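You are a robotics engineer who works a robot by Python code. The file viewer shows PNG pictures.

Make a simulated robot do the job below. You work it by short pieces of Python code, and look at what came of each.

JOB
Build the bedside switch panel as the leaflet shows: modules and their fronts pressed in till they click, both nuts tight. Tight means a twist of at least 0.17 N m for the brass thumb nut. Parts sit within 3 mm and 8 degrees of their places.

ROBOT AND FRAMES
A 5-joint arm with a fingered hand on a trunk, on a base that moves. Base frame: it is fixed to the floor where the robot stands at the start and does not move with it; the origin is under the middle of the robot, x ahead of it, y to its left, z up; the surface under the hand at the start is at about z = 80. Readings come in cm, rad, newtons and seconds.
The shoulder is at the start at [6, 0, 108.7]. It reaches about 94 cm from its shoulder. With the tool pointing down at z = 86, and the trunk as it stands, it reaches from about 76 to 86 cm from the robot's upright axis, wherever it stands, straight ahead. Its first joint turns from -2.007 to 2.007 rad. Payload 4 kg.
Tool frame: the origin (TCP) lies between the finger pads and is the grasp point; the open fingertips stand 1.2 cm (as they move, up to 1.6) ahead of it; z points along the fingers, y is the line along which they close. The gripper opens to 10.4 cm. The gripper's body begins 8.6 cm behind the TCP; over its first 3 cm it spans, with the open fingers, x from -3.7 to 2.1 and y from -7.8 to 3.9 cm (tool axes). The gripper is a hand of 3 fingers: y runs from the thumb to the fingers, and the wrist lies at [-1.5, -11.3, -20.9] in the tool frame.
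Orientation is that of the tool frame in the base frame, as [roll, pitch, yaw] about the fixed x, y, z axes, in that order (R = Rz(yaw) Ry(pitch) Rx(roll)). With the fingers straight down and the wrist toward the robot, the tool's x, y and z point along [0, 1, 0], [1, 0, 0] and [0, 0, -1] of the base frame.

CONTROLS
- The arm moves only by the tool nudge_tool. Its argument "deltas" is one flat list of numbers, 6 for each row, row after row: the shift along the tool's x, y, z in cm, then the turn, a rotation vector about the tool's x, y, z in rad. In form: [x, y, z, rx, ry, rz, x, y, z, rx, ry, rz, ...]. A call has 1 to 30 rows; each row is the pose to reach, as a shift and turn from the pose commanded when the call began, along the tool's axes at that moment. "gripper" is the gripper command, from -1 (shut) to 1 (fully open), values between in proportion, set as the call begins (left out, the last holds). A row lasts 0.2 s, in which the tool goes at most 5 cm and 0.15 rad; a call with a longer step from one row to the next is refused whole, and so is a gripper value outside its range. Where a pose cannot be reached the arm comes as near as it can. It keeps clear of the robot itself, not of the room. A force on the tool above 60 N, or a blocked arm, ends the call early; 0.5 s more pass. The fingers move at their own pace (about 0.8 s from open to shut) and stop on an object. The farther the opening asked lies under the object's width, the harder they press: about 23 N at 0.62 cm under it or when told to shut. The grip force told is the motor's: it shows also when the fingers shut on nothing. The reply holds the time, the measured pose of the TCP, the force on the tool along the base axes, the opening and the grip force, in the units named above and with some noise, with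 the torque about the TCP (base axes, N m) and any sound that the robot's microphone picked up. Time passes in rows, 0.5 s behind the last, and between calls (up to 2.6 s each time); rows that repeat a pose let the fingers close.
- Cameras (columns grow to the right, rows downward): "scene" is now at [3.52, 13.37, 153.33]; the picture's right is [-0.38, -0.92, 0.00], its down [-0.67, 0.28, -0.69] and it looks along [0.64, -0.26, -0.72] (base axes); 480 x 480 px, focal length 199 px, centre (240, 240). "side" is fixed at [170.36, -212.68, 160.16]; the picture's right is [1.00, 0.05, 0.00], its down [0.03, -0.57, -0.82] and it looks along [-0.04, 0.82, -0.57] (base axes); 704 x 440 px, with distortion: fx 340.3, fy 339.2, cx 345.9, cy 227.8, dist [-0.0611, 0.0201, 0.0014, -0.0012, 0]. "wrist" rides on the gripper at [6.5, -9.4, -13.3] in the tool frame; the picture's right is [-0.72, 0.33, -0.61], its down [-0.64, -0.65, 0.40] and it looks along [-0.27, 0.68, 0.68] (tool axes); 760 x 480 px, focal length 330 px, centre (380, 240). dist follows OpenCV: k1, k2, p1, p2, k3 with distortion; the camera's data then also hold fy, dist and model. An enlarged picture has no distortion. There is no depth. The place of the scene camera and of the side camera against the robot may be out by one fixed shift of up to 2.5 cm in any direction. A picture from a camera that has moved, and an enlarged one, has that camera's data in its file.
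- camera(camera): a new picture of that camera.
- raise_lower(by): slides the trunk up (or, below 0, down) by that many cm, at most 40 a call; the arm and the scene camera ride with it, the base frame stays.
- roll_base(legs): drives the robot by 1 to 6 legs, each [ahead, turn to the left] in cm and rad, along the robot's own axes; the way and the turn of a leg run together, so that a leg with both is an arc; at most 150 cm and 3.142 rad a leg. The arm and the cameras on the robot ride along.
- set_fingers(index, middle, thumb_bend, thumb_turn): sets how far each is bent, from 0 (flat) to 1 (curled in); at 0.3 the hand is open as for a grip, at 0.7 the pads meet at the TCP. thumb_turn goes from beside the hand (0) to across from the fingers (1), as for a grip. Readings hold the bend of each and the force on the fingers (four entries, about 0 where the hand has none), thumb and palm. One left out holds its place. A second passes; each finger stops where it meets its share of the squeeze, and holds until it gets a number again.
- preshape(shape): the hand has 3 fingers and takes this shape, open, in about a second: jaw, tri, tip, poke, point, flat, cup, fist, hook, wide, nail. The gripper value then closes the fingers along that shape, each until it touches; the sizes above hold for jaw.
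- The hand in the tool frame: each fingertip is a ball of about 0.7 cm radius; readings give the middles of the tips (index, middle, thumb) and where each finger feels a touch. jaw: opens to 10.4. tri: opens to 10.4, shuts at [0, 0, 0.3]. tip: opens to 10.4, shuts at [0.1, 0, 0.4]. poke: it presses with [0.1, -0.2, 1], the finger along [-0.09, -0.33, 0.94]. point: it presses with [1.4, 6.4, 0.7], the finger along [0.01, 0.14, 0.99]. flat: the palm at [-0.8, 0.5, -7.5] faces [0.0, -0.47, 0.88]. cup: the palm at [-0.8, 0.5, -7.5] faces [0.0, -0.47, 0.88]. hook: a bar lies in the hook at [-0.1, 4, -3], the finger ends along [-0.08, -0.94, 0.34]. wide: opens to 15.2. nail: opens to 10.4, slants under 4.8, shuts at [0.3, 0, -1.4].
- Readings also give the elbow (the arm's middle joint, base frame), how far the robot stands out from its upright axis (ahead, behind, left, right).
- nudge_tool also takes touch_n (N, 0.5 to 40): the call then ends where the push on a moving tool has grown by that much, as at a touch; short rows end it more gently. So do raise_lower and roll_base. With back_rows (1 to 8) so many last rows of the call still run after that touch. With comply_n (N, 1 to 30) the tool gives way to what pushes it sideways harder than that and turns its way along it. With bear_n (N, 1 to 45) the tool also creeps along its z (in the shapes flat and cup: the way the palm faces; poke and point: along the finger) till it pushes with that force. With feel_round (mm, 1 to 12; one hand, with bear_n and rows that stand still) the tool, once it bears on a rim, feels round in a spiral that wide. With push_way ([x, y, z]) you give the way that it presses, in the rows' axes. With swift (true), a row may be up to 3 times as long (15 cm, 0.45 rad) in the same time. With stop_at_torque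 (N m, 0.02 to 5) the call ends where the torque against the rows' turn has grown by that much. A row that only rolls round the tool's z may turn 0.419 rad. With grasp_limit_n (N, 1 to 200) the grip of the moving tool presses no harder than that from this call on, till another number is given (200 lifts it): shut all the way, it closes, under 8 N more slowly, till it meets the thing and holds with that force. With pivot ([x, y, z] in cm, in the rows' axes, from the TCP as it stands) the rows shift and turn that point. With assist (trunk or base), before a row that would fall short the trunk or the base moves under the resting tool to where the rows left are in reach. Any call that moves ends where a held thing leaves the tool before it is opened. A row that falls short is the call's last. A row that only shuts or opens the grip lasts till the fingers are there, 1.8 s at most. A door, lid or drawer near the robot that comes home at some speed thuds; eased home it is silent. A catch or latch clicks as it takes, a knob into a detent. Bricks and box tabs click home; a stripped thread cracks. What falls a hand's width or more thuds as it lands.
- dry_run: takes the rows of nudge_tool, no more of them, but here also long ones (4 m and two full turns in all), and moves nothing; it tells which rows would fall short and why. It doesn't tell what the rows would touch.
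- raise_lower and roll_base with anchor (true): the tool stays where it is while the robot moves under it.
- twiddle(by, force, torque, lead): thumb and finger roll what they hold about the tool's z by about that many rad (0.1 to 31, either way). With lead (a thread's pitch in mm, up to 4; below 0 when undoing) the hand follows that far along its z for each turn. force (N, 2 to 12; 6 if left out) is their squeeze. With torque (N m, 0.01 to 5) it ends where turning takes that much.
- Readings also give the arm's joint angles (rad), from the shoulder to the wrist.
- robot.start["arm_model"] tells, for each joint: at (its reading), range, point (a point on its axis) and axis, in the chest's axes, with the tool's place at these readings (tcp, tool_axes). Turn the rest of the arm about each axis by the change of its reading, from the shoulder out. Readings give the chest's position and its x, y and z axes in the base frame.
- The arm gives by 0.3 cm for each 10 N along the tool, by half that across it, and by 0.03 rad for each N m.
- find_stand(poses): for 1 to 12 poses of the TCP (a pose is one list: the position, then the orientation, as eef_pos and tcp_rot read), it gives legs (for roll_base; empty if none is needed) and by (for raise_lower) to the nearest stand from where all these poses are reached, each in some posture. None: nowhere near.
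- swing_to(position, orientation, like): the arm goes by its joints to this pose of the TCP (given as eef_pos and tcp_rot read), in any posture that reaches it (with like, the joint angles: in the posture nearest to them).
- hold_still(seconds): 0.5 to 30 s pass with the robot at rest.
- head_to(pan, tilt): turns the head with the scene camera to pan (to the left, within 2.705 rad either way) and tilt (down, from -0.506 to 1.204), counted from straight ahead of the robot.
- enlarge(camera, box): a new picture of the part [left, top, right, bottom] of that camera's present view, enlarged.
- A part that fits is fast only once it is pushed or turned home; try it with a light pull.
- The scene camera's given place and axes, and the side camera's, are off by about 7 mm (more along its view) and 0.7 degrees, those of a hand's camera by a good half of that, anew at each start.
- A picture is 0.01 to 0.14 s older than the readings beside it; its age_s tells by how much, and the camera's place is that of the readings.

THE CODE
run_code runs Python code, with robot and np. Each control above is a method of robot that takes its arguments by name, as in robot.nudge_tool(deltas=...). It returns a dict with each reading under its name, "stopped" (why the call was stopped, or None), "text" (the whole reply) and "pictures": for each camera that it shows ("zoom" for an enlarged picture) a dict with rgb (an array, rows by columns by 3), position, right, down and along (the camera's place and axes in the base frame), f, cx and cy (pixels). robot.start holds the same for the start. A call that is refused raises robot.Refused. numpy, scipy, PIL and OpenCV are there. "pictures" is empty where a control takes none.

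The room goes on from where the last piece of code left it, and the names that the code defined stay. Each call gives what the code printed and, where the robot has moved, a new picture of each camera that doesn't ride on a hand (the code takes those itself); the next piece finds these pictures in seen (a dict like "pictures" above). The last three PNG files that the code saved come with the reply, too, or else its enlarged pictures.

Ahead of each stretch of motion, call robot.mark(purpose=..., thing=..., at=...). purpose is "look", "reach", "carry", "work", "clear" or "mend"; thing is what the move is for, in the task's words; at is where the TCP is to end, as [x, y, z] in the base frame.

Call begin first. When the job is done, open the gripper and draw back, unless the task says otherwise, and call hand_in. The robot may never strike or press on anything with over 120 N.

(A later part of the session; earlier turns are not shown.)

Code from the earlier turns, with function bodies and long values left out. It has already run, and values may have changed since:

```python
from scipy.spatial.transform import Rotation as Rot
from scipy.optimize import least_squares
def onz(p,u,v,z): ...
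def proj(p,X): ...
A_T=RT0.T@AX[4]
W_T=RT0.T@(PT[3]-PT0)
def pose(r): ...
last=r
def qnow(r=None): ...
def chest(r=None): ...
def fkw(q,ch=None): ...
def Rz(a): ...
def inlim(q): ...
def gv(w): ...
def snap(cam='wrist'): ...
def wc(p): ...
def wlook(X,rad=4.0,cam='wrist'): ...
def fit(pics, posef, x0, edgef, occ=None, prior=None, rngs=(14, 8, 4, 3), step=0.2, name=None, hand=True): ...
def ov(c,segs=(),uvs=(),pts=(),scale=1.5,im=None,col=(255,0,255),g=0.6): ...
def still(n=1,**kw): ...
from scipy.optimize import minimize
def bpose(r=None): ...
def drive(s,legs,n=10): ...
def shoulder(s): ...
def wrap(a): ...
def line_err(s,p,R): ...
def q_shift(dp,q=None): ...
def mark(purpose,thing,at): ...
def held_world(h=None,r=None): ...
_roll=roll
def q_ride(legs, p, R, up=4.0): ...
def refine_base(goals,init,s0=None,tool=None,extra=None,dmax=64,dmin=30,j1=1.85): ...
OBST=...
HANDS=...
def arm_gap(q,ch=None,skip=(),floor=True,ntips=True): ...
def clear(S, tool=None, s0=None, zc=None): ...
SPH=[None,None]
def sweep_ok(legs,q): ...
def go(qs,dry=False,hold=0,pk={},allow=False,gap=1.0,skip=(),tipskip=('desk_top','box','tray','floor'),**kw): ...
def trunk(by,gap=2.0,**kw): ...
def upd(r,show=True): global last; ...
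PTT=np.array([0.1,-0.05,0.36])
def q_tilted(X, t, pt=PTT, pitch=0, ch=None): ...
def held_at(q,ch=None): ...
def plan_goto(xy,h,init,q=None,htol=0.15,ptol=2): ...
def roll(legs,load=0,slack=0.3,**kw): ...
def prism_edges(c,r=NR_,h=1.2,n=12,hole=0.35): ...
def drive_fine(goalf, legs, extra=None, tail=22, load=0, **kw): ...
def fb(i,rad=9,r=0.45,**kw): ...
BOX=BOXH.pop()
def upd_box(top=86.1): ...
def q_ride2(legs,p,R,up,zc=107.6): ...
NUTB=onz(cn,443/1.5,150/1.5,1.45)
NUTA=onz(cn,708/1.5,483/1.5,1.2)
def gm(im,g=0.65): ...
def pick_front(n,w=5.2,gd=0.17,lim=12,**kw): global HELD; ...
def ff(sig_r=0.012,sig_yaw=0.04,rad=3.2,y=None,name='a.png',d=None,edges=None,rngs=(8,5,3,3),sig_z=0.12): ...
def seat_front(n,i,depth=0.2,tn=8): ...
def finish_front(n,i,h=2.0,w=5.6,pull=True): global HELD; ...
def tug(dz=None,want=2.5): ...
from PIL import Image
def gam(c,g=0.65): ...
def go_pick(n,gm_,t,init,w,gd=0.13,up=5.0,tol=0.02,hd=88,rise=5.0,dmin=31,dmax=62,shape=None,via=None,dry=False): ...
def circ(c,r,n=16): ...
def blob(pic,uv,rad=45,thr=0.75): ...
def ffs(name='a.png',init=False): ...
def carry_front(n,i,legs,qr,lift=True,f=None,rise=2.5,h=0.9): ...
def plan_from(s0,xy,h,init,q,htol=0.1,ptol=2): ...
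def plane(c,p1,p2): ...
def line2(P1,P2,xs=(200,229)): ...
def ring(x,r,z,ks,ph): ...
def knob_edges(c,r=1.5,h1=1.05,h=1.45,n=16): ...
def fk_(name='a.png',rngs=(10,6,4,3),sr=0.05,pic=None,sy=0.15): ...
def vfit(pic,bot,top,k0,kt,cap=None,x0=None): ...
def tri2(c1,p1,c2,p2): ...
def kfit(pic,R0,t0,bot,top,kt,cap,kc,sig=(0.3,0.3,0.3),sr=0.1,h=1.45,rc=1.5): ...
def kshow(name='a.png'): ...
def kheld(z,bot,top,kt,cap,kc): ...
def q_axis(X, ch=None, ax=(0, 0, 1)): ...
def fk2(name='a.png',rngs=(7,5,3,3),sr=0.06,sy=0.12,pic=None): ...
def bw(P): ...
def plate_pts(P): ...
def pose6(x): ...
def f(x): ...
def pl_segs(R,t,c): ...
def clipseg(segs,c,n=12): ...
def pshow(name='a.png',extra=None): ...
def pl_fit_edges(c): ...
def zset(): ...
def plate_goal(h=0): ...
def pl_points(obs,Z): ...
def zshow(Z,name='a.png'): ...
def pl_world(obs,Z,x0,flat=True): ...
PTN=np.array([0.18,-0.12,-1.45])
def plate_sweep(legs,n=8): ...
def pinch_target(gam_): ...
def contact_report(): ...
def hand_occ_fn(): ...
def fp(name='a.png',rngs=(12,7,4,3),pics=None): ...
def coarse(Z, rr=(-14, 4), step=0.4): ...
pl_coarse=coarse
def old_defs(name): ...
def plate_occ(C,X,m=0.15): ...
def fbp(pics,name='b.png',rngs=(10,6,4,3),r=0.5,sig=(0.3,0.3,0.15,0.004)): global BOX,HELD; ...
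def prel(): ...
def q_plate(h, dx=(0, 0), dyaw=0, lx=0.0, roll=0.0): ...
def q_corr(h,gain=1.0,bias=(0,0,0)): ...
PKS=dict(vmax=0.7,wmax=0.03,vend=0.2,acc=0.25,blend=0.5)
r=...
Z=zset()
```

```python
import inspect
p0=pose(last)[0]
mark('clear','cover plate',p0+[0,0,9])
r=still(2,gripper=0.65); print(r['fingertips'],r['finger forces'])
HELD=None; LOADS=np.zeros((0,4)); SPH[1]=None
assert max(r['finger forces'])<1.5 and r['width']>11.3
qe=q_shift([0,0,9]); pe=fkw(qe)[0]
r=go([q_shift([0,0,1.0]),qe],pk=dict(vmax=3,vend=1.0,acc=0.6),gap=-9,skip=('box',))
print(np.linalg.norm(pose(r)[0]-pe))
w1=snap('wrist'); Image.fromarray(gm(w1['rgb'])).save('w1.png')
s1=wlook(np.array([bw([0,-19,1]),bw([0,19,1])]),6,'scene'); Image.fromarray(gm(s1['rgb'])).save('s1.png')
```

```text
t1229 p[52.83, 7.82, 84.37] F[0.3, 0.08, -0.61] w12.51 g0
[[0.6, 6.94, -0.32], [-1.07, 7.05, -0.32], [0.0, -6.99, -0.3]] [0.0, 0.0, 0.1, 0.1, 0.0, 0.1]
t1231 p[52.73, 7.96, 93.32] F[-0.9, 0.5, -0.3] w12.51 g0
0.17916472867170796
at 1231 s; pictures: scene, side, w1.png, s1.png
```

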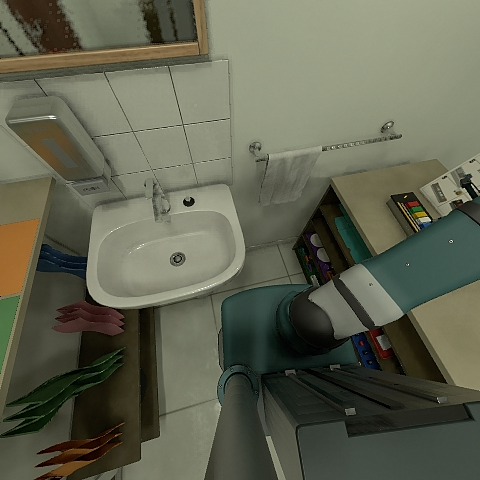

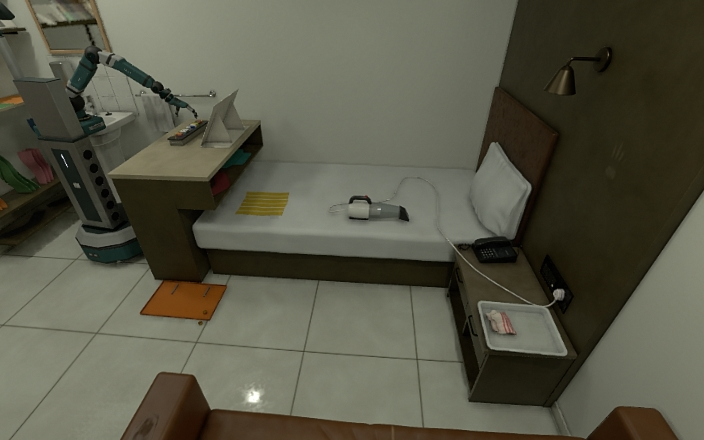

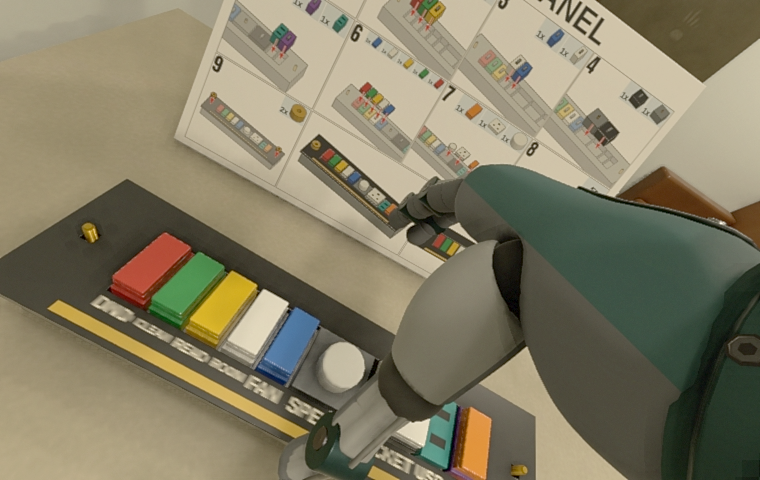

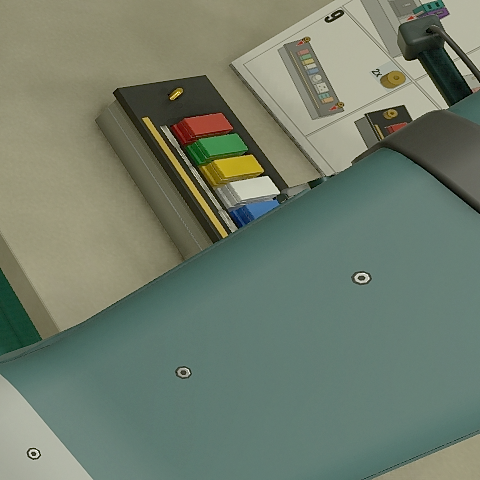

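```python
za=wlook(bw([0,17,1.2]),2.5); zb=wlook(bw([0,-17,1.2]),2.5)
ims=[]
for z,y in ((za,17),(zb,-17)):
    c=wc(z); segs=[]
    for h in (0.82,1.75):
        P=[bw([0.3*np.cos(a),y+0.3*np.sin(a),h]) for a in np.linspace(0,2*np.pi,17)]
        segs+=list(zip(P[:-1],P[1:]))
    ims.append(ov(c,segs,scale=1.0))
W=Image.new('RGB',(760*2,480)); W.paste(ims[0],(0,0)); W.paste(ims[1],(760,0)); W.save('a.png')
sd=wlook(np.array([bw([0,-19,1]),bw([0,19,1])]),6,'side'); Image.fromarray(gm(sd['rgb'])).save('b.png')
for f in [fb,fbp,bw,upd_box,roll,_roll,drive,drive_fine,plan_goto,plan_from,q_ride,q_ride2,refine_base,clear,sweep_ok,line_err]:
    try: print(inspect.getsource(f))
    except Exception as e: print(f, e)
```

```text
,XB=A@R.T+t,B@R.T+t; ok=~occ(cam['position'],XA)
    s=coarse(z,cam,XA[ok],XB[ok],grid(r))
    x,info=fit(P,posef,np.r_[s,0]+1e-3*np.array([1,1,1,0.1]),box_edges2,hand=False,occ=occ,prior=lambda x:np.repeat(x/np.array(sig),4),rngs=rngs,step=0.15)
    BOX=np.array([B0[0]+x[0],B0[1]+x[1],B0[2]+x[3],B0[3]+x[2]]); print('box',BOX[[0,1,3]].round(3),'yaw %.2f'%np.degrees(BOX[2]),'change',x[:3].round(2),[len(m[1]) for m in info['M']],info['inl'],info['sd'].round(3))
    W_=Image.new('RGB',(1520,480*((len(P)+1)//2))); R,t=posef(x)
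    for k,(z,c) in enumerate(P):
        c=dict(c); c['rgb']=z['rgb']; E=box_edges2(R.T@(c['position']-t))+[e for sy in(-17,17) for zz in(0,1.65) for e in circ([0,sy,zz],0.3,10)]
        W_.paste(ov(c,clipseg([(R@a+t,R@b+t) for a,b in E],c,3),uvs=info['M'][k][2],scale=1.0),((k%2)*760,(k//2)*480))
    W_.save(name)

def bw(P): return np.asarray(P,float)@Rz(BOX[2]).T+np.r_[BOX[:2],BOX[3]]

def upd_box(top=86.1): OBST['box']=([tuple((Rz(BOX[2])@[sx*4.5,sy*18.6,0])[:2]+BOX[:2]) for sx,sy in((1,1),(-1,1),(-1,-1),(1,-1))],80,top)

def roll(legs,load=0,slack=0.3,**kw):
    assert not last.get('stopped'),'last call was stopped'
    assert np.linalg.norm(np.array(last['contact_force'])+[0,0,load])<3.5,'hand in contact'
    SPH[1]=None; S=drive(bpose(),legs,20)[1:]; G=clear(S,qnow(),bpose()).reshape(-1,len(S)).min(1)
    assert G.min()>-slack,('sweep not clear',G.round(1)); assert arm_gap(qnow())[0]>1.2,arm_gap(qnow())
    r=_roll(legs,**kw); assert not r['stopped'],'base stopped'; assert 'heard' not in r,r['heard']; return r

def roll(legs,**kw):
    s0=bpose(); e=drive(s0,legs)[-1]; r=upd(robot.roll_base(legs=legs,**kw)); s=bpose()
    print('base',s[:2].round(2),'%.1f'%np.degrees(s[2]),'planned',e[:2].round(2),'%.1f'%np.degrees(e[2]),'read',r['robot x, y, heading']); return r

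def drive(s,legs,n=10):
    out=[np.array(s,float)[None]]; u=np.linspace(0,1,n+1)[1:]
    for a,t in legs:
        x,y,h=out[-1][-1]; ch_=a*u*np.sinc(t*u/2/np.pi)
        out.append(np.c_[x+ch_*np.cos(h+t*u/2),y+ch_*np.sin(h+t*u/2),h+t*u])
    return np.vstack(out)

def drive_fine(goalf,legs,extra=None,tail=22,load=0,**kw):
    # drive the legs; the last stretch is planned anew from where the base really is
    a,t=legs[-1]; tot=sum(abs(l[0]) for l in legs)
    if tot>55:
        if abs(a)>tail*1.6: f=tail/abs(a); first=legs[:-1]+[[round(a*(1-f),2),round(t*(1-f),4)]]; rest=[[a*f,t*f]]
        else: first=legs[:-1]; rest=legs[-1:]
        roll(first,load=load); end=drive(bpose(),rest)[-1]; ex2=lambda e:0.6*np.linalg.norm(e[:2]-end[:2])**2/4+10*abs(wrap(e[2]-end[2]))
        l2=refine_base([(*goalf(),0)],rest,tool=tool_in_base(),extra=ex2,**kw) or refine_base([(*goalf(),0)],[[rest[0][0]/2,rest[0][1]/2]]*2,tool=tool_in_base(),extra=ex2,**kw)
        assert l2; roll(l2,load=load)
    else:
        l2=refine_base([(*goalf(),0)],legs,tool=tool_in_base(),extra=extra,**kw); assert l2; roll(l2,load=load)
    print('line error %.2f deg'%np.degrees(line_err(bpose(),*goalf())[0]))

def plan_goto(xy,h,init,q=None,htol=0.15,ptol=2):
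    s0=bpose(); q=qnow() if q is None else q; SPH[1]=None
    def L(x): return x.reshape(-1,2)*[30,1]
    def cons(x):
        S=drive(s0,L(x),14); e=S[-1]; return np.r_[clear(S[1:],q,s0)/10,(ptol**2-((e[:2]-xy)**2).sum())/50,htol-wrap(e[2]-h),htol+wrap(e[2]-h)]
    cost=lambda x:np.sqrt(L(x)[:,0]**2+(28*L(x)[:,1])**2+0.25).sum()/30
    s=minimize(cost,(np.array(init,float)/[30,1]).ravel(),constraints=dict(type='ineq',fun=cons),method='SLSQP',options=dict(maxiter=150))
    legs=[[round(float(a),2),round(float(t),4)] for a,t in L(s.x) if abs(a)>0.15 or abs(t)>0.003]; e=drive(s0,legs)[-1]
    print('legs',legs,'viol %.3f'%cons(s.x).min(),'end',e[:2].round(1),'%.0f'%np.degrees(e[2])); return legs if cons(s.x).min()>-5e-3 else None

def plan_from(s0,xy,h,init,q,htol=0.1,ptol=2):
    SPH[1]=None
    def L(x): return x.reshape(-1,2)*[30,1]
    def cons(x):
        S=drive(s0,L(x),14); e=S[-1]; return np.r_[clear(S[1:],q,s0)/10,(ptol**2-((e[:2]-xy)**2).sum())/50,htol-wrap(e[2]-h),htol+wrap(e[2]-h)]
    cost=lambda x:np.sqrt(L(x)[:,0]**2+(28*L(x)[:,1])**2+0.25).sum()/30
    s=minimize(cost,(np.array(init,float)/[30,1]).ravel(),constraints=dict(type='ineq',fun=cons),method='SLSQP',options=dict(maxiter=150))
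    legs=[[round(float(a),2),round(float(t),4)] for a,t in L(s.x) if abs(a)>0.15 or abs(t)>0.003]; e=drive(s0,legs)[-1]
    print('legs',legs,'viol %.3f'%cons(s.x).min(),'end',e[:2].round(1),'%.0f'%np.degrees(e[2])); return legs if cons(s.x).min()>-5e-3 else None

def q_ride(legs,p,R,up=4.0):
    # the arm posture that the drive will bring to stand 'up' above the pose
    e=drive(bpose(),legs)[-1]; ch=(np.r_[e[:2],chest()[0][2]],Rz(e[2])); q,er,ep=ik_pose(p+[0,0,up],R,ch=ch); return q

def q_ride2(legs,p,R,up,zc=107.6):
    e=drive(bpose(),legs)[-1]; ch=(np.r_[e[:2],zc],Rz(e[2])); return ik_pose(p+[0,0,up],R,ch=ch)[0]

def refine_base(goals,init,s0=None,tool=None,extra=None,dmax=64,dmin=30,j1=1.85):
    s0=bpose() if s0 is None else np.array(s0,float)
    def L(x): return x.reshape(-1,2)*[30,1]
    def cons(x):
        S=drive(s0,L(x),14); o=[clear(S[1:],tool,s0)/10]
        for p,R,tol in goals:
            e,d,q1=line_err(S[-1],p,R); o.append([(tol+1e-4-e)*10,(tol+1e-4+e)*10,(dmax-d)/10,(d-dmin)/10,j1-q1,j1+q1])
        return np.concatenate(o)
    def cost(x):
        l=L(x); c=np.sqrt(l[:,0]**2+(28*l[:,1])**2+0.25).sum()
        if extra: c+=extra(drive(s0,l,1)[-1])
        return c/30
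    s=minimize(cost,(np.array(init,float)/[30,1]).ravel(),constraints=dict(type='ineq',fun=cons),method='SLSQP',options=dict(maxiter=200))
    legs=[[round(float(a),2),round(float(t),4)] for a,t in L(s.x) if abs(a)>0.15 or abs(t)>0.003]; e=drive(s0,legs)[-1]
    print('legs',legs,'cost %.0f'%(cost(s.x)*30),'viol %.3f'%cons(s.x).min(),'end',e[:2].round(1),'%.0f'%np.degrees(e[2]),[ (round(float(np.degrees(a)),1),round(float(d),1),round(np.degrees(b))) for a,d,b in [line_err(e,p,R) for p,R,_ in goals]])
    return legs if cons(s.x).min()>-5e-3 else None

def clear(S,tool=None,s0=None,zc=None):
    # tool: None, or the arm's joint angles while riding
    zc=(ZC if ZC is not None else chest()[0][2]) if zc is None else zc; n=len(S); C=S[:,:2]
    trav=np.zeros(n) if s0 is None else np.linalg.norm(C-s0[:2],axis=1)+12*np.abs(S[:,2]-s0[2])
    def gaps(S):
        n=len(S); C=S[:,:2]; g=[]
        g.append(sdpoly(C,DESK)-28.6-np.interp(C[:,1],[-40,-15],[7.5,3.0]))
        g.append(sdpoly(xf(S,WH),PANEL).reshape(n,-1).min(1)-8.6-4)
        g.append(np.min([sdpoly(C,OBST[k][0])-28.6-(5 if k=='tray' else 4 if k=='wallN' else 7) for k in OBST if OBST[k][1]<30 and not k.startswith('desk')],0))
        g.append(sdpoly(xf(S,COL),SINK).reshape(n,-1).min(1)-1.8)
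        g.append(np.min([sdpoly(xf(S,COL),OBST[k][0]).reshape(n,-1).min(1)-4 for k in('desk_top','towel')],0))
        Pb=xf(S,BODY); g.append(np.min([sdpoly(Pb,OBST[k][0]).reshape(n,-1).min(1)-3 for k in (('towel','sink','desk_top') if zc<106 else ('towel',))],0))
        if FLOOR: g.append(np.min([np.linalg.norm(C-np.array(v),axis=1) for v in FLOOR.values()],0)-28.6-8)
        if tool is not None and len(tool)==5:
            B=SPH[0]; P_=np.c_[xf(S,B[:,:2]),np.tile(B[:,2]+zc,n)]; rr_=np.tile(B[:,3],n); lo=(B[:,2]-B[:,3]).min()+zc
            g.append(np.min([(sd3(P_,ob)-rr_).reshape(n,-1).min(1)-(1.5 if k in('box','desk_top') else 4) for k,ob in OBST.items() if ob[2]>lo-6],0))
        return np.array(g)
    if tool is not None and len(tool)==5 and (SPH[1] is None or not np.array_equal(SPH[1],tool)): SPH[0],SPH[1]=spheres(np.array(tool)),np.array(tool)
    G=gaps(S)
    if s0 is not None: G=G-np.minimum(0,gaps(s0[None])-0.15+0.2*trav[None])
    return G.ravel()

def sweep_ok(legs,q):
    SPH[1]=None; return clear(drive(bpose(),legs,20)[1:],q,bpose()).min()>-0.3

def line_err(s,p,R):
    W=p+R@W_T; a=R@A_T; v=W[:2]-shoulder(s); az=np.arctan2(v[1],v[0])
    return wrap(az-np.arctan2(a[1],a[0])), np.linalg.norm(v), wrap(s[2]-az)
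at 1231 s; pictures: a.png, b.png
```

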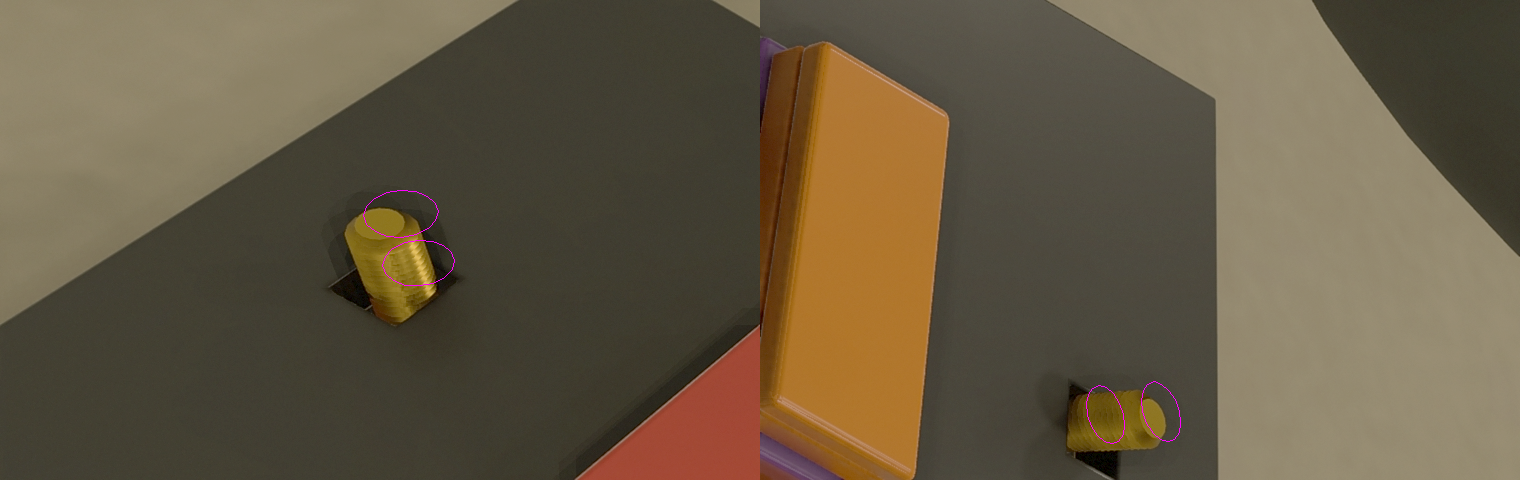

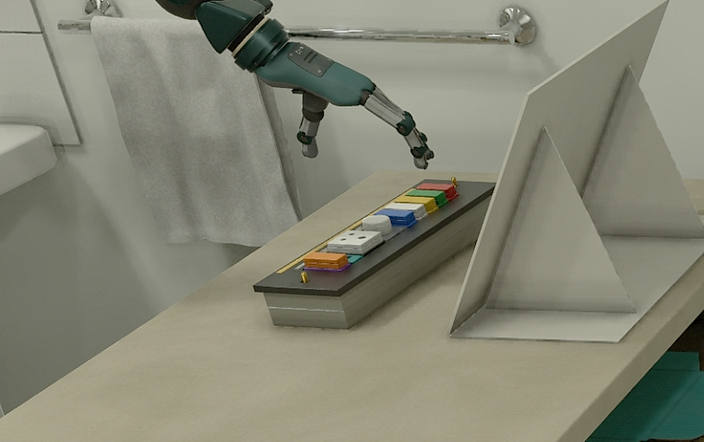

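```python
def upd_box(top=86.8): OBST['box']=([tuple((Rz(BOX[2])@[sx*5.1,sy*19.3,0])[:2]+BOX[:2]) for sx,sy in((1,1),(-1,1),(-1,-1),(1,-1))],80,top)
upd_box()
print(NUTA,NUTB) if 'NUTA' in globals() else None
for xy,h,init in [((28,-117),2.1,[[-50,0.1],[-65,0.7]]),((30,-118),2.3,[[-50,0.1],[-65,0.8]]),((30,-118),2.0,[[-110,0.7]])]:
    L=plan_goto(np.array(xy),h,init,htol=0.2)
    if L:
        e=drive(bpose(),L)[-1]; sh=shoulder(e)
        for N in ((78.3,-86.4),(78.3,-78.3)):
            v=np.array(N)-sh; print('   ',np.linalg.norm(v).round(1),np.degrees(np.arctan2(v[1],v[0])).round(1),np.degrees(wrap(e[2]-np.arctan2(v[1],v[0]))).round(1))
```

```text
[ 78.305 -86.378   1.2  ] [ 78.329 -78.339   1.45 ]
legs [[-52.83, 0.496], [-62.04, 0.408]] viol -0.400 end [  24.  -119.8] 132
legs [[-47.78, 0.406], [-70.48, 0.698]] viol -0.014 end [  28.4 -119.5] 143
legs [[-113.23, 0.804]] viol -5.268 end [  14.1 -121.7] 126
at 1231 s; pictures: none, as the robot has not moved
```

```python
cands=[]
for xy,h,init in [((29,-119),2.5,[[-48,0.4],[-70,0.7]]),((32,-120),2.55,[[-48,0.4],[-74,0.75]]),((30,-119),2.4,[[-40,0.2],[-40,0.5],[-40,0.3]]),((35,-122),2.55,[[-48,0.4],[-78,0.75]])]:
    L=plan_goto(np.array(xy),h,init,htol=0.2); cands.append(L)
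    if L:
        e=drive(bpose(),L)[-1]; sh=shoulder(e)
        for N in ((78.3,-86.4),(78.3,-78.3)):
            v=np.array(N)-sh; print('   ',np.linalg.norm(v).round(1),np.degrees(np.arctan2(v[1],v[0])).round(1),np.degrees(wrap(e[2]-np.arctan2(v[1],v[0]))).round(1))
print(HANDS, PTT, PTN, W_T, A_T)
```

```text
legs [[-50.07, 0.4302], [-66.53, 0.6474]] viol -0.000 end [  27.  -118.7] 142
    62.8 27.0 114.7
    66.9 33.2 108.5
legs [[-48.43, 0.4008], [-71.39, 0.7539]] viol -0.000 end [  30.  -119.8] 146
    61.2 29.4 116.7
    65.5 35.6 110.5
legs [[-14.17, 0.1729], [-60.61, 0.4431], [-42.06, 0.5254]] viol -0.000 end [  28.  -118.8] 145
    62.4 27.7 117.7
    66.5 33.9 111.5
legs [[-55.77, 0.4704], [-67.54, 0.7264]] viol -0.000 end [  33.  -121.7] 149
    59.8 32.6 116.0
    64.5 38.6 109.9
[[ -1.5  -5.3 -12.9   4.2]
 [ -1.2  -3.  -10.8   2.9]
 [ -1.6  -0.5  -9.    2.1]
 [  0.2  -0.5  -9.    2.1]
 [  0.   -5.4  -7.    1.9]
 [  6.5  -9.4 -13.3   2.8]
 [  4.   -9.  -15.5   2. ]
 [  1.3   3.6  -4.6   1.2]
 [ -1.8   3.6  -4.6   1.2]
 [  0.   -4.   -3.5   1.2]] [ 0.1  -0.05  0.36] [ 0.18 -0.12 -1.45] [ -1.509 -11.34  -20.921] [0.    0.602 0.799]
at 1231 s; pictures: none, as the robot has not moved
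```

```python
def plan_reach(X,init,dmax=57,dmin=40,j1=1.8,q=None,s0=None,azr=None,extra=None):
    s0=bpose() if s0 is None else np.array(s0,float); q=qnow() if q is None else q; SPH[1]=None
    def L(x): return x.reshape(-1,2)*[30,1]
    def geo(e):
        v=np.array(X[:2])-shoulder(e); az=np.arctan2(v[1],v[0]); return np.linalg.norm(v),az,wrap(e[2]-az)
    def cons(x):
        S=drive(s0,L(x),14); d,az,q1=geo(S[-1]); o=[(dmax-d)/10,(d-dmin)/10,j1-q1,j1+q1]
        if azr: o+=[az-azr[0],azr[1]-az]
        return np.r_[clear(S[1:],q,s0)/10,o]
    cost=lambda x:(np.sqrt(L(x)[:,0]**2+(28*L(x)[:,1])**2+0.25).sum()+(extra(drive(s0,L(x),1)[-1]) if extra else 0))/30
    s=minimize(cost,(np.array(init,float)/[30,1]).ravel(),constraints=dict(type='ineq',fun=cons),method='SLSQP',options=dict(maxiter=200))
    legs=[[round(float(a),2),round(float(t),4)] for a,t in L(s.x) if abs(a)>0.15 or abs(t)>0.003]; e=drive(s0,legs)[-1]; d,az,q1=geo(e)
    print('legs',legs,'cost %.0f viol %.3f'%(cost(s.x)*30,cons(s.x).min()),'end',e[:2].round(1),'%.0f'%np.degrees(e[2]),'d %.1f az %.1f j1 %.1f'%(d,np.degrees(az),np.degrees(q1))); return legs if cons(s.x).min()>-5e-3 else None
LB=[plan_reach(NUTB,i) for i in ([[-55,0.45],[-80,0.75]],[[-50,0.4],[-67,0.7],[-10,-0.3]],[[-65,0.5],[-80,0.8]])]
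LA=[plan_reach(NUTA,i,azr=(0,0.56)) for i in ([[-55,0.45],[-70,0.7]],[[-50,0.4],[-67,0.7],[-5,-0.3]])]
```

```text
legs [[-50.4, 0.4121], [-102.24, 1.1362]] cost 159 viol -0.000 end [  60.6 -131.4] 169 d 57.0 az 65.6 j1 103.1
legs [[-83.83, 0.715], [-33.4, 0.7085], [-14.87, -0.2351]] cost 141 viol -0.000 end [  43.1 -121.8] 148 d 57.0 az 45.0 j1 103.1
legs [[-69.63, 0.6016], [-84.43, 0.9744]] cost 160 viol -0.000 end [  62.1 -131.9] 170 d 57.0 az 67.2 j1 103.1
legs [[-47.98, 0.4218], [-75.94, 0.6891]] cost 128 viol -0.388 end [  32.5 -123.7] 144 d 60.9 az 33.7 j1 110.0
legs [[-77.41, 0.6514], [-34.84, 0.6055], [-11.82, -0.293]] cost 133 viol -0.000 end [  34.3 -120.9] 135 d 57.0 az 32.1 j1 103.1
at 1231 s; pictures: none, as the robot has not moved
```

```python
mark('reach','brass thumb nut',[78.3,-86.4,1.2])
r=upd(robot.preshape(shape='tip')); print(r['fingertips'],r['width'])
L=LA[1]; print(arm_gap(qnow()))
roll(L[:1])
L2=plan_reach(NUTA,L[1:],azr=(0,0.56)); assert L2
roll(L2)
v=NUTA[:2]-shoulder(bpose()); print(np.linalg.norm(v),np.degrees(np.arctan2(v[1],v[0])),np.degrees(bpose()[2]))
```

```text
t1232 p[52.88, 7.81, 93.35] F[-0.4, -0.1, -0.5] w9.55 g0
[[-0.04, 5.7, 0.32], [-0.84, -0.3, -4.61], [0.04, -5.93, 0.08]] 9.55
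(5.5, 'box', 'index')
t1236 p[37.66, -32.79, 93.4] F[-0.2, -1.0, 0.2] w10.02 g0
base [  0.64 -88.94] 117.1 planned [  0.87 -89.63] 117.3 read [0.42, -88.8, 2.041]
legs [[-37.35, 0.6092], [-9.73, -0.2937]] cost 54 viol -0.000 end [  34.3 -120.9] 135 d 57.0 az 32.1 j1 103.1
t1240 p[51.74, -55.69, 93.31] F[0.2, -0.2, -0.8] w10.02 g0
base [  34.39 -120.67] 135.6 planned [  34.27 -120.88] 135.2 read [34.67, -120.65, 2.366]
56.82583706803241 31.972644091593608 135.5874831907736
at 1240 s; pictures: scene, side
```

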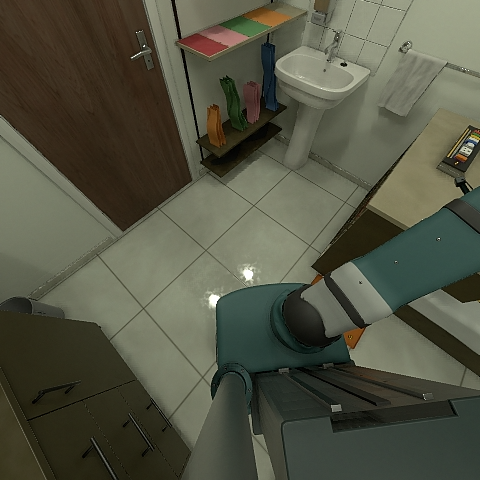

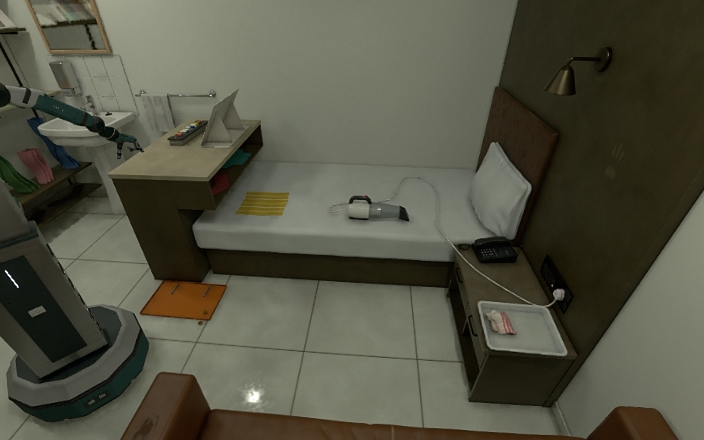

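```python
pc,Rc=chest(); ch2=(pc+[0,0,-40],Rc)
qr=q_tilted(np.r_[NUTA[:2],8.0],0,ch=ch2); print(qr,fkw(qr)[0])
qv=q_tilted(np.array([68,-76,90.]),0.1)
go([qv,qr],dry=True,pk=dict(blend=12),tipskip=())
r=go([qv,qr],pk=dict(blend=12),gripper=gv(4.0),tipskip=())
r=trunk(-40); print(r['fingertips'])
pic=wlook(np.r_[NUTA[:2],0.8],3.0); Image.fromarray(gm(pic['rgb'])).save('a.png')
w1=snap(); Image.fromarray(gm(w1['rgb'])).save('b.png')
```

```text
[ 1.837  1.586  1.329 -0.419  0.   ] [ 78.399 -86.439  48.36 ]
20 (11.9, 'desk_top', 'index') every row is in reach
t1244 p[78.39, -86.37, 48.36] F[0.4, 0.6, 0.0] w3.95 g0
t1250 p[78.15, -86.26, 8.5] F[-0.4, -0.3, 0.4] w3.95 g0
[[0.04, 2.68, 0.42], [-0.9, -0.27, -4.77], [-0.09, -2.77, 0.35]]
at 1250 s; pictures: scene, side, a.png, b.png
```

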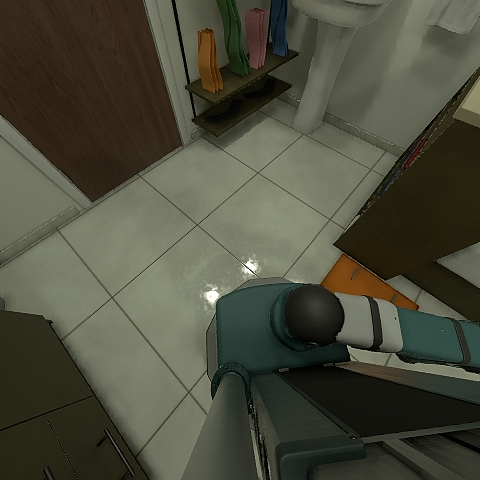

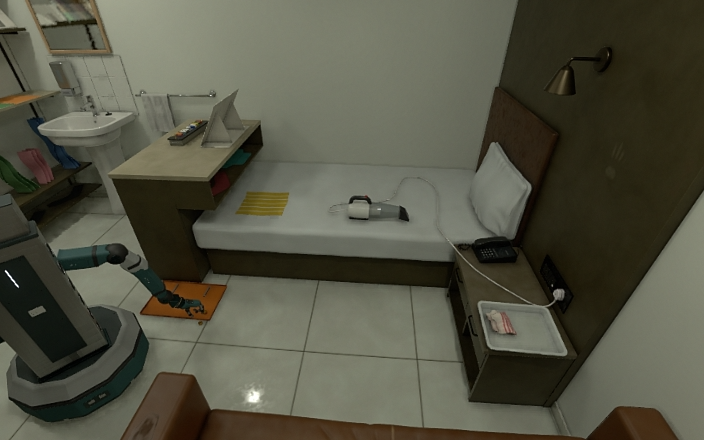

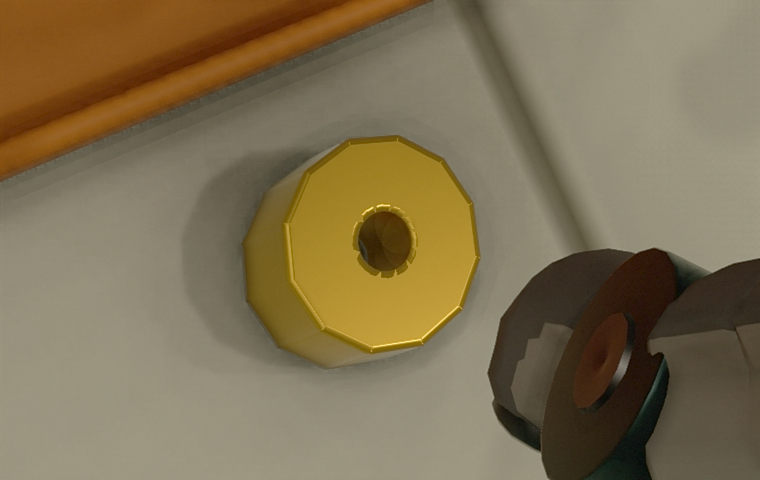

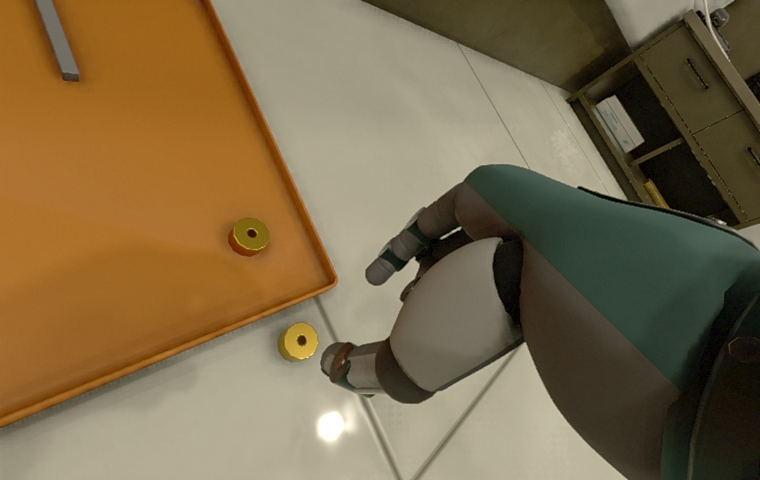

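```python
def fit_nut(pic,X0,yaw0=None,name='a.png',zs=0.3,tilt=0.003,rngs=(8,5,3,3),occ=None):
    cam=wc(pic); best=None
    def posef(x): return Rot.from_rotvec([x[4],x[5],0]).as_matrix()@Rz(x[3]),np.array(X0,float)+x[:3]
    for y0 in ([yaw0] if yaw0 is not None else np.radians([0,7.5,15,22.5])):
        x,info=fit([(pic,cam)],posef,[1e-3,1e-3,1e-3,y0+1e-3,1e-4,1e-4],prism_edges,hand=True,occ=occ,prior=lambda x:np.repeat([x[2]/zs/3,x[4]/tilt/3,x[5]/tilt/3],9),rngs=rngs,step=0.06)
        sc=info['inl']*info['n']
        if best is None or sc>best[0]: best=(sc,x,info)
    _,x,info=best; R,t=posef(x); c=dict(cam); c['rgb']=pic['rgb']
    ov(c,[(R@a+t,R@b+t) for a,b in prism_edges(R.T@(cam['position']-t))+circ([0,0,1.2],0.42,16)],uvs=info['M'][0][2]).save(name)
    print('nut',t.round(3),'yaw %.1f'%(np.degrees(x[3])%30),np.degrees(x[4:]).round(1),info['n'],info['inl'],info['sd'].round(3)); return R,t
c=wc(pic); V=np.array([(349,139),(399,136),(443,158),(472,204),(480,259),(462,311),(423,346),(372,353),(323,333),(291,283),(284,223),(304,169)],float)
P=np.array([onz(c,u,v,1.4) for u,v in V]); ce=P.mean(0); print(ce,np.linalg.norm(P-ce,axis=1).round(2),(np.degrees(np.arctan2(P[:,1]-ce[1],P[:,0]-ce[0]))%30).round(0))
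RA,tA=fit_nut(pic,np.r_[ce[:2],0.2],zs=0.1)
rim=np.array([onz(c,0,178,1.2),onz(c,432,0,1.2)]); d=rim[1]-rim[0]; d/=np.linalg.norm(d); print(rim,np.degrees(np.arctan2(d[1],d[0])),np.cross(d,tA-rim[0])[2])
p,R=pose(last); print(p,R.round(3),np.degrees(np.arctan2(R[1,1],R[0,1])))
```

```text
[ 78.041 -86.429   1.4  ] [1.24 1.23 1.24 1.21 1.23 1.24 1.24 1.22 1.24 1.22 1.24 1.27] [24. 24. 25. 24. 24. 24. 24. 25. 26. 25. 24. 24.]
nut [ 78.301 -86.449  -0.276] yaw 25.3 [0.1 0.2] 183 0.87 [0.011 0.003 0.022 0.018 0.003 0.003]
[[ 74.571 -83.921   1.2  ]
 [ 80.075 -84.128   1.2  ]] -2.147467696287156 -2.386001528894901
[ 78.15 -86.26   8.5 ] [[-0.504  0.864  0.   ]
 [ 0.864  0.504  0.001]
 [ 0.001  0.001 -1.   ]] 30.263807241412092
at 1250 s; pictures: a.png
```

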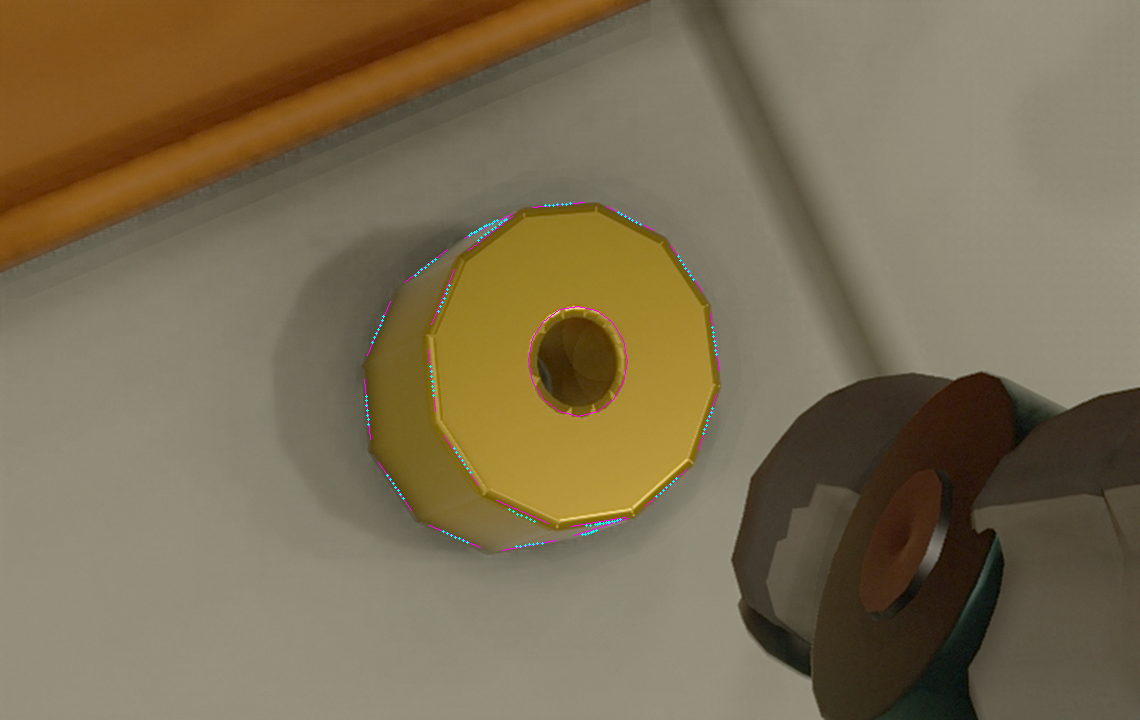

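```python
NR_=1.242
prism_edges.__defaults__=(1.242,1.2,12,0.35)
RA,tA=fit_nut(pic,np.r_[ce[:2],0.15],yaw0=np.radians(24.5),zs=0.03)
PTN2=np.array([-0.02,-0.05,0.39])
qb=q_tilted(np.r_[tA[:2],0.15+0.82],0,pt=PTN2); qa=q_shift([0,0,2.0],qb); pb,Rb=fkw(qb)
r=go([qa,qb],gripper=gv(3.5),pk=dict(vmax=1.6,vend=0.1,acc=0.3,blend=0.8),touch_n=2.0,gap=0.5); print(pose(r)[0]-pb,r['fingertips'])
pic2=wlook(tA+[0,0,0.6],3.0); RA,tA=fit_nut(pic2,tA,yaw0=np.radians(24.5),zs=0.2)
p,R=pose(pic2['read']); print('in tool',(R.T@(tA-p)).round(3))
```

```text
nut [ 78.29  -86.428  -0.26 ] yaw 25.3 [-0.2  0.1] 183 0.77 [0.015 0.003 0.031 0.02  0.003 0.003]
t1254 p[78.66, -86.43, 1.21] F[0.0, 1.4, -0.3] w3.34 g0
[ 0.337 -0.044 -0.15 ] [[0.0, 2.55, 0.37], [-0.96, -0.42, -4.59], [-0.05, -2.49, 0.18]]
nut [ 78.362 -86.413  -0.206] yaw 0.9 [0. 0.] 75 0.88 [0.034 0.005 0.043 0.054 0.003 0.003]
in tool [ 0.165 -0.25   1.416]
at 1254 s; pictures: scene, side, a.png
```

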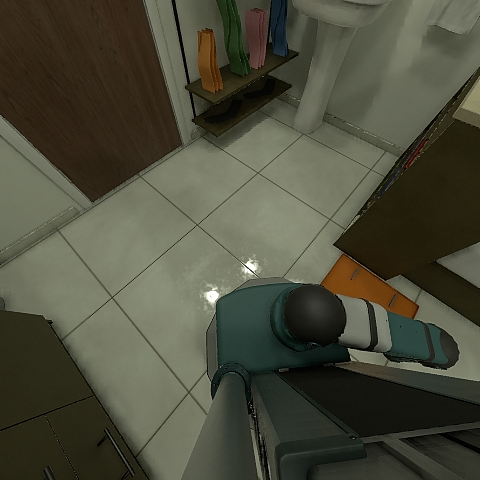

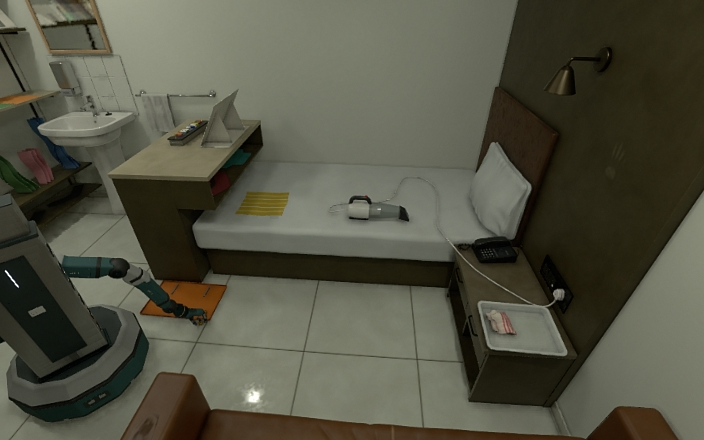

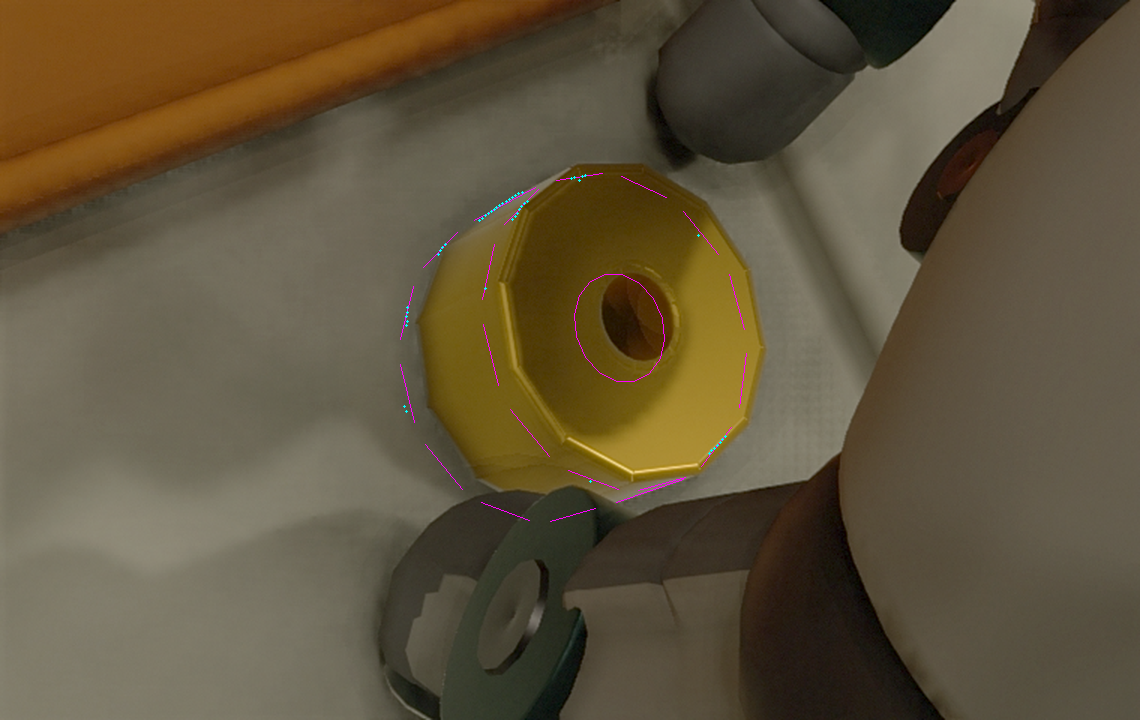

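```python
V1=V.copy(); B1=np.array([(243,245),(248,300),(278,348),(327,369)],float)
V2=np.array([(575,165),(645,166),(708,204),(750,270),(765,348),(748,422),(700,472),(633,481),(563,443),(513,368),(499,282),(523,207)],float)/1.5
B2=np.array([(419,320),(427,406),(474,481)],float)/1.5
def nutP(x,ks,z,r):
    a=x[3]-np.array(ks)*np.pi/6; return np.c_[r*np.cos(a),r*np.sin(a),np.full(len(a),z)]+x[:3]
c1,c2=wc(pic),wc(pic2)
a0=np.arctan2(P[0,1]-ce[1],P[0,0]-ce[0])
for r_ in (1.2,1.22,1.242):
  for c,Vt,Bt,pp in ((c1,V1,B1,pic),(c2,V2,B2,pic2)):
    f=lambda x:np.r_[(proj(c,nutP(x,range(12),x[4],r_))-Vt).ravel(),(proj(c,nutP(x,[10,9,8,7][:len(Bt)],0,r_))-Bt).ravel()]
    s=least_squares(f,np.r_[tA,a0,1.2]); p,R=pose(pp['read']); print(r_,s.x.round(3),np.abs(s.fun).mean().round(2),'tool',(R.T@(s.x[:3]-p)).round(3))
print(pic2['read']['eef_pos'],pic2['read']['fingertips'],last['eef_pos'])
```

```text
1.2 [ 77.73  -86.398   0.881   1.473   1.111] 0.82 tool [ 0.085 -0.437  7.619]
1.2 [ 78.093 -86.366   0.427   1.47    1.157] 0.71 tool [ 0.341 -0.458  0.783]
1.22 [ 77.906 -86.416   0.528   1.473   1.13 ] 0.82 tool [-0.02  -0.294  7.972]
1.22 [ 78.267 -86.381   0.187   1.47    1.176] 0.71 tool [ 0.24  -0.315  1.022]
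1.242 [ 78.1   -86.436   0.139   1.473   1.15 ] 0.82 tool [-0.135 -0.137  8.361]
1.242 [ 78.459 -86.397  -0.076   1.47    1.198] 0.71 tool [ 0.129 -0.158  1.286]
[78.66, -86.43, 1.21] [[0.0, 2.55, 0.37], [-0.96, -0.42, -4.59], [-0.05, -2.49, 0.18]] [78.66, -86.43, 1.21]
at 1254 s; pictures: none, as the robot has not moved
```

```python
p,R=pose(last)
r=go([q_shift(R@np.array([0.15,-0.1,0.08]))],pk=dict(vmax=0.3,vend=0.1,acc=0.1),gap=0.5)
r=still(3,gripper=-1,grasp_limit_n=8); print(r['fingertips'],r['finger forces'])
if r['grasp_force']<3: r=still(2,gripper=-1); print(r['fingertips'],r['finger forces'])
assert 2.0<r['width']<2.7
mark('carry','brass thumb nut',bw([0,-17,2.6]))
r=go([q_shift([0,0,5])],pk=dict(vmax=1.6,vend=0.8,acc=0.4),gap=0.5); print(r['fingertips'],r['finger forces'])
p,R=pose(r); pic3=wlook(p+R@[0,0,0.6],3.0); Image.fromarray(gm(pic3['rgb'])).resize((1140,720),Image.LANCZOS).save('a.png')
```

```text
t1255 p[78.55, -86.37, 1.24] F[0.2, -0.3, 2.7] w3.34 g0 touch: [[0.3, 2.68, 1.25], None, None]
t1256 p[78.58, -86.32, 1.27] F[1.11, 0.45, 2.73] w1.80 g8 touch: [[0.07, 1.36, 0.65], None, [0.23, -1.05, 0.36]]
[[-0.02, 1.75, 0.55], [-0.87, -0.4, -4.95], [0.11, -1.66, 0.26]] [9.6, 0.0, 0.0, 0.1, 6.8, 0.0]
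Traceback (most recent call last):
  File "code440", line 5, in <module>
    assert 2.0<r['width']<2.7
           ^^^^^^^^^^^^^^^^^^
AssertionError
at 1256 s; pictures: scene, side
```

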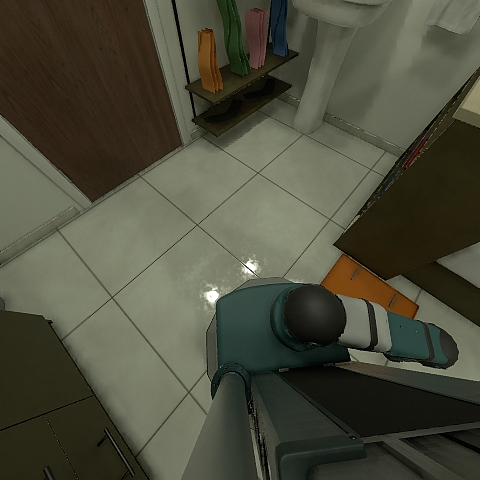

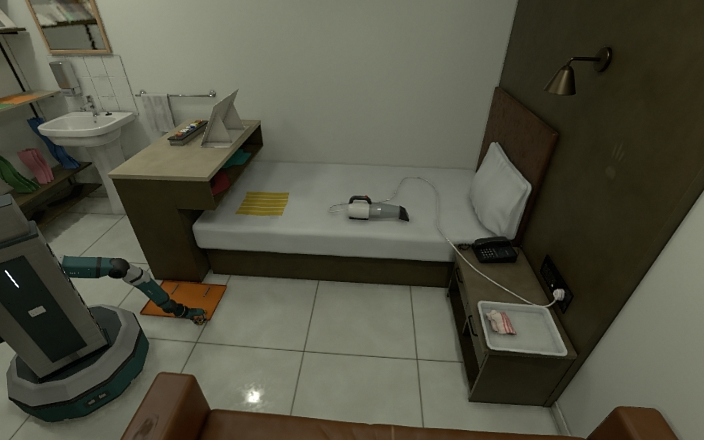

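```python
p,R=pose(last); pic3=wlook(p+R@[0,0,0.6],3.0); Image.fromarray(gm(pic3['rgb'])).resize((1140,720),Image.LANCZOS).save('a.png'); print(pic3['read']['width'],pic3['read']['fingertips'],pic3['read']['touch'])
sd=wlook(p,6,'side'); Image.fromarray(gm(sd['rgb'])).save('b.png')
```

```text
1.8 [[-0.02, 1.75, 0.55], [-0.87, -0.4, -4.95], [0.11, -1.66, 0.26]] [[0.07, 1.36, 0.65], None, [0.23, -1.05, 0.36]]
at 1256 s; pictures: a.png, b.png
```

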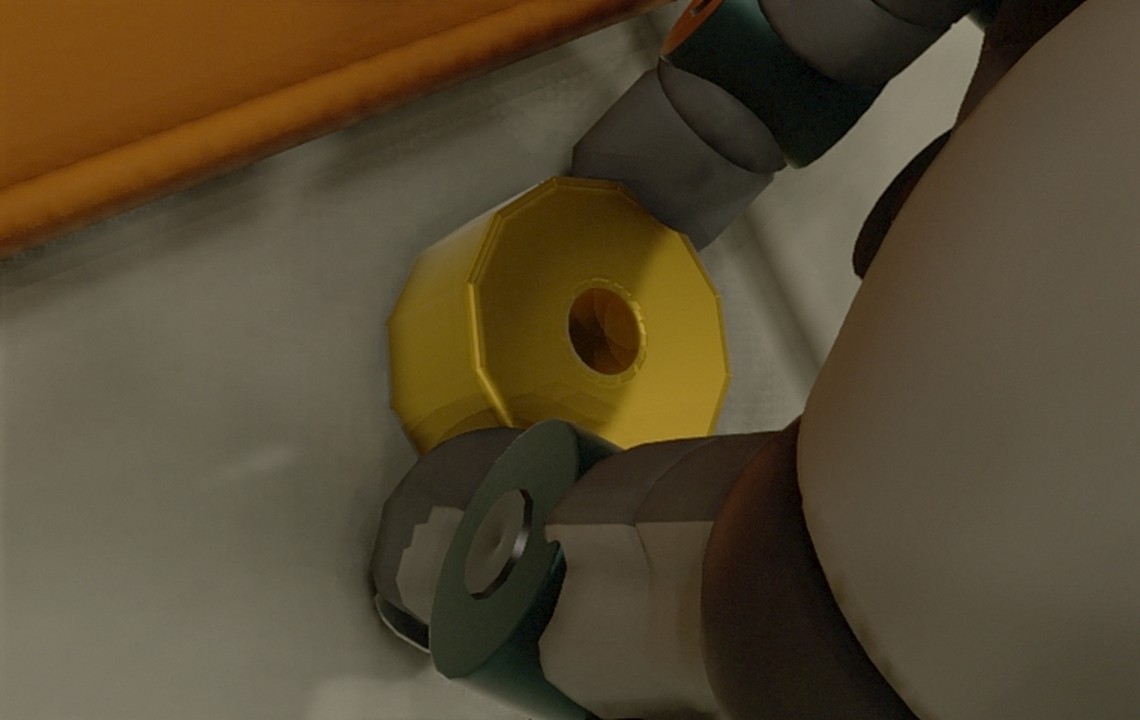

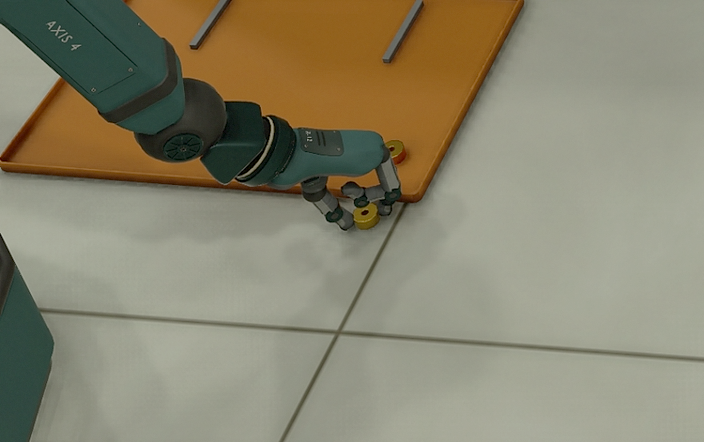

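```python
mark('carry','brass thumb nut',bw([0,-17,2.6]))
r=go([q_shift([0,0,5])],pk=dict(vmax=1.6,vend=0.8,acc=0.4),gap=0.5); print(r['fingertips'],r['finger forces'])
p,R=pose(r); pic3=wlook(p+R@[0,0,0.6],3.0); Image.fromarray(gm(pic3['rgb'])).resize((1140,720),Image.LANCZOS).save('a.png')
```

```text
t1258 p[78.39, -86.22, 6.28] F[-0.2, -0.3, -0.4] w1.71 g8 touch: [[-0.06, 1.25, 0.46], None, [0.16, -1.19, 0.3]]
[[0.02, 1.6, 0.44], [-0.77, -0.17, -5.93], [0.11, -1.66, 0.26]] [7.6, 0.0, 0.1, 0.0, 7.6, 0.0]
at 1258 s; pictures: scene, side, a.png
```

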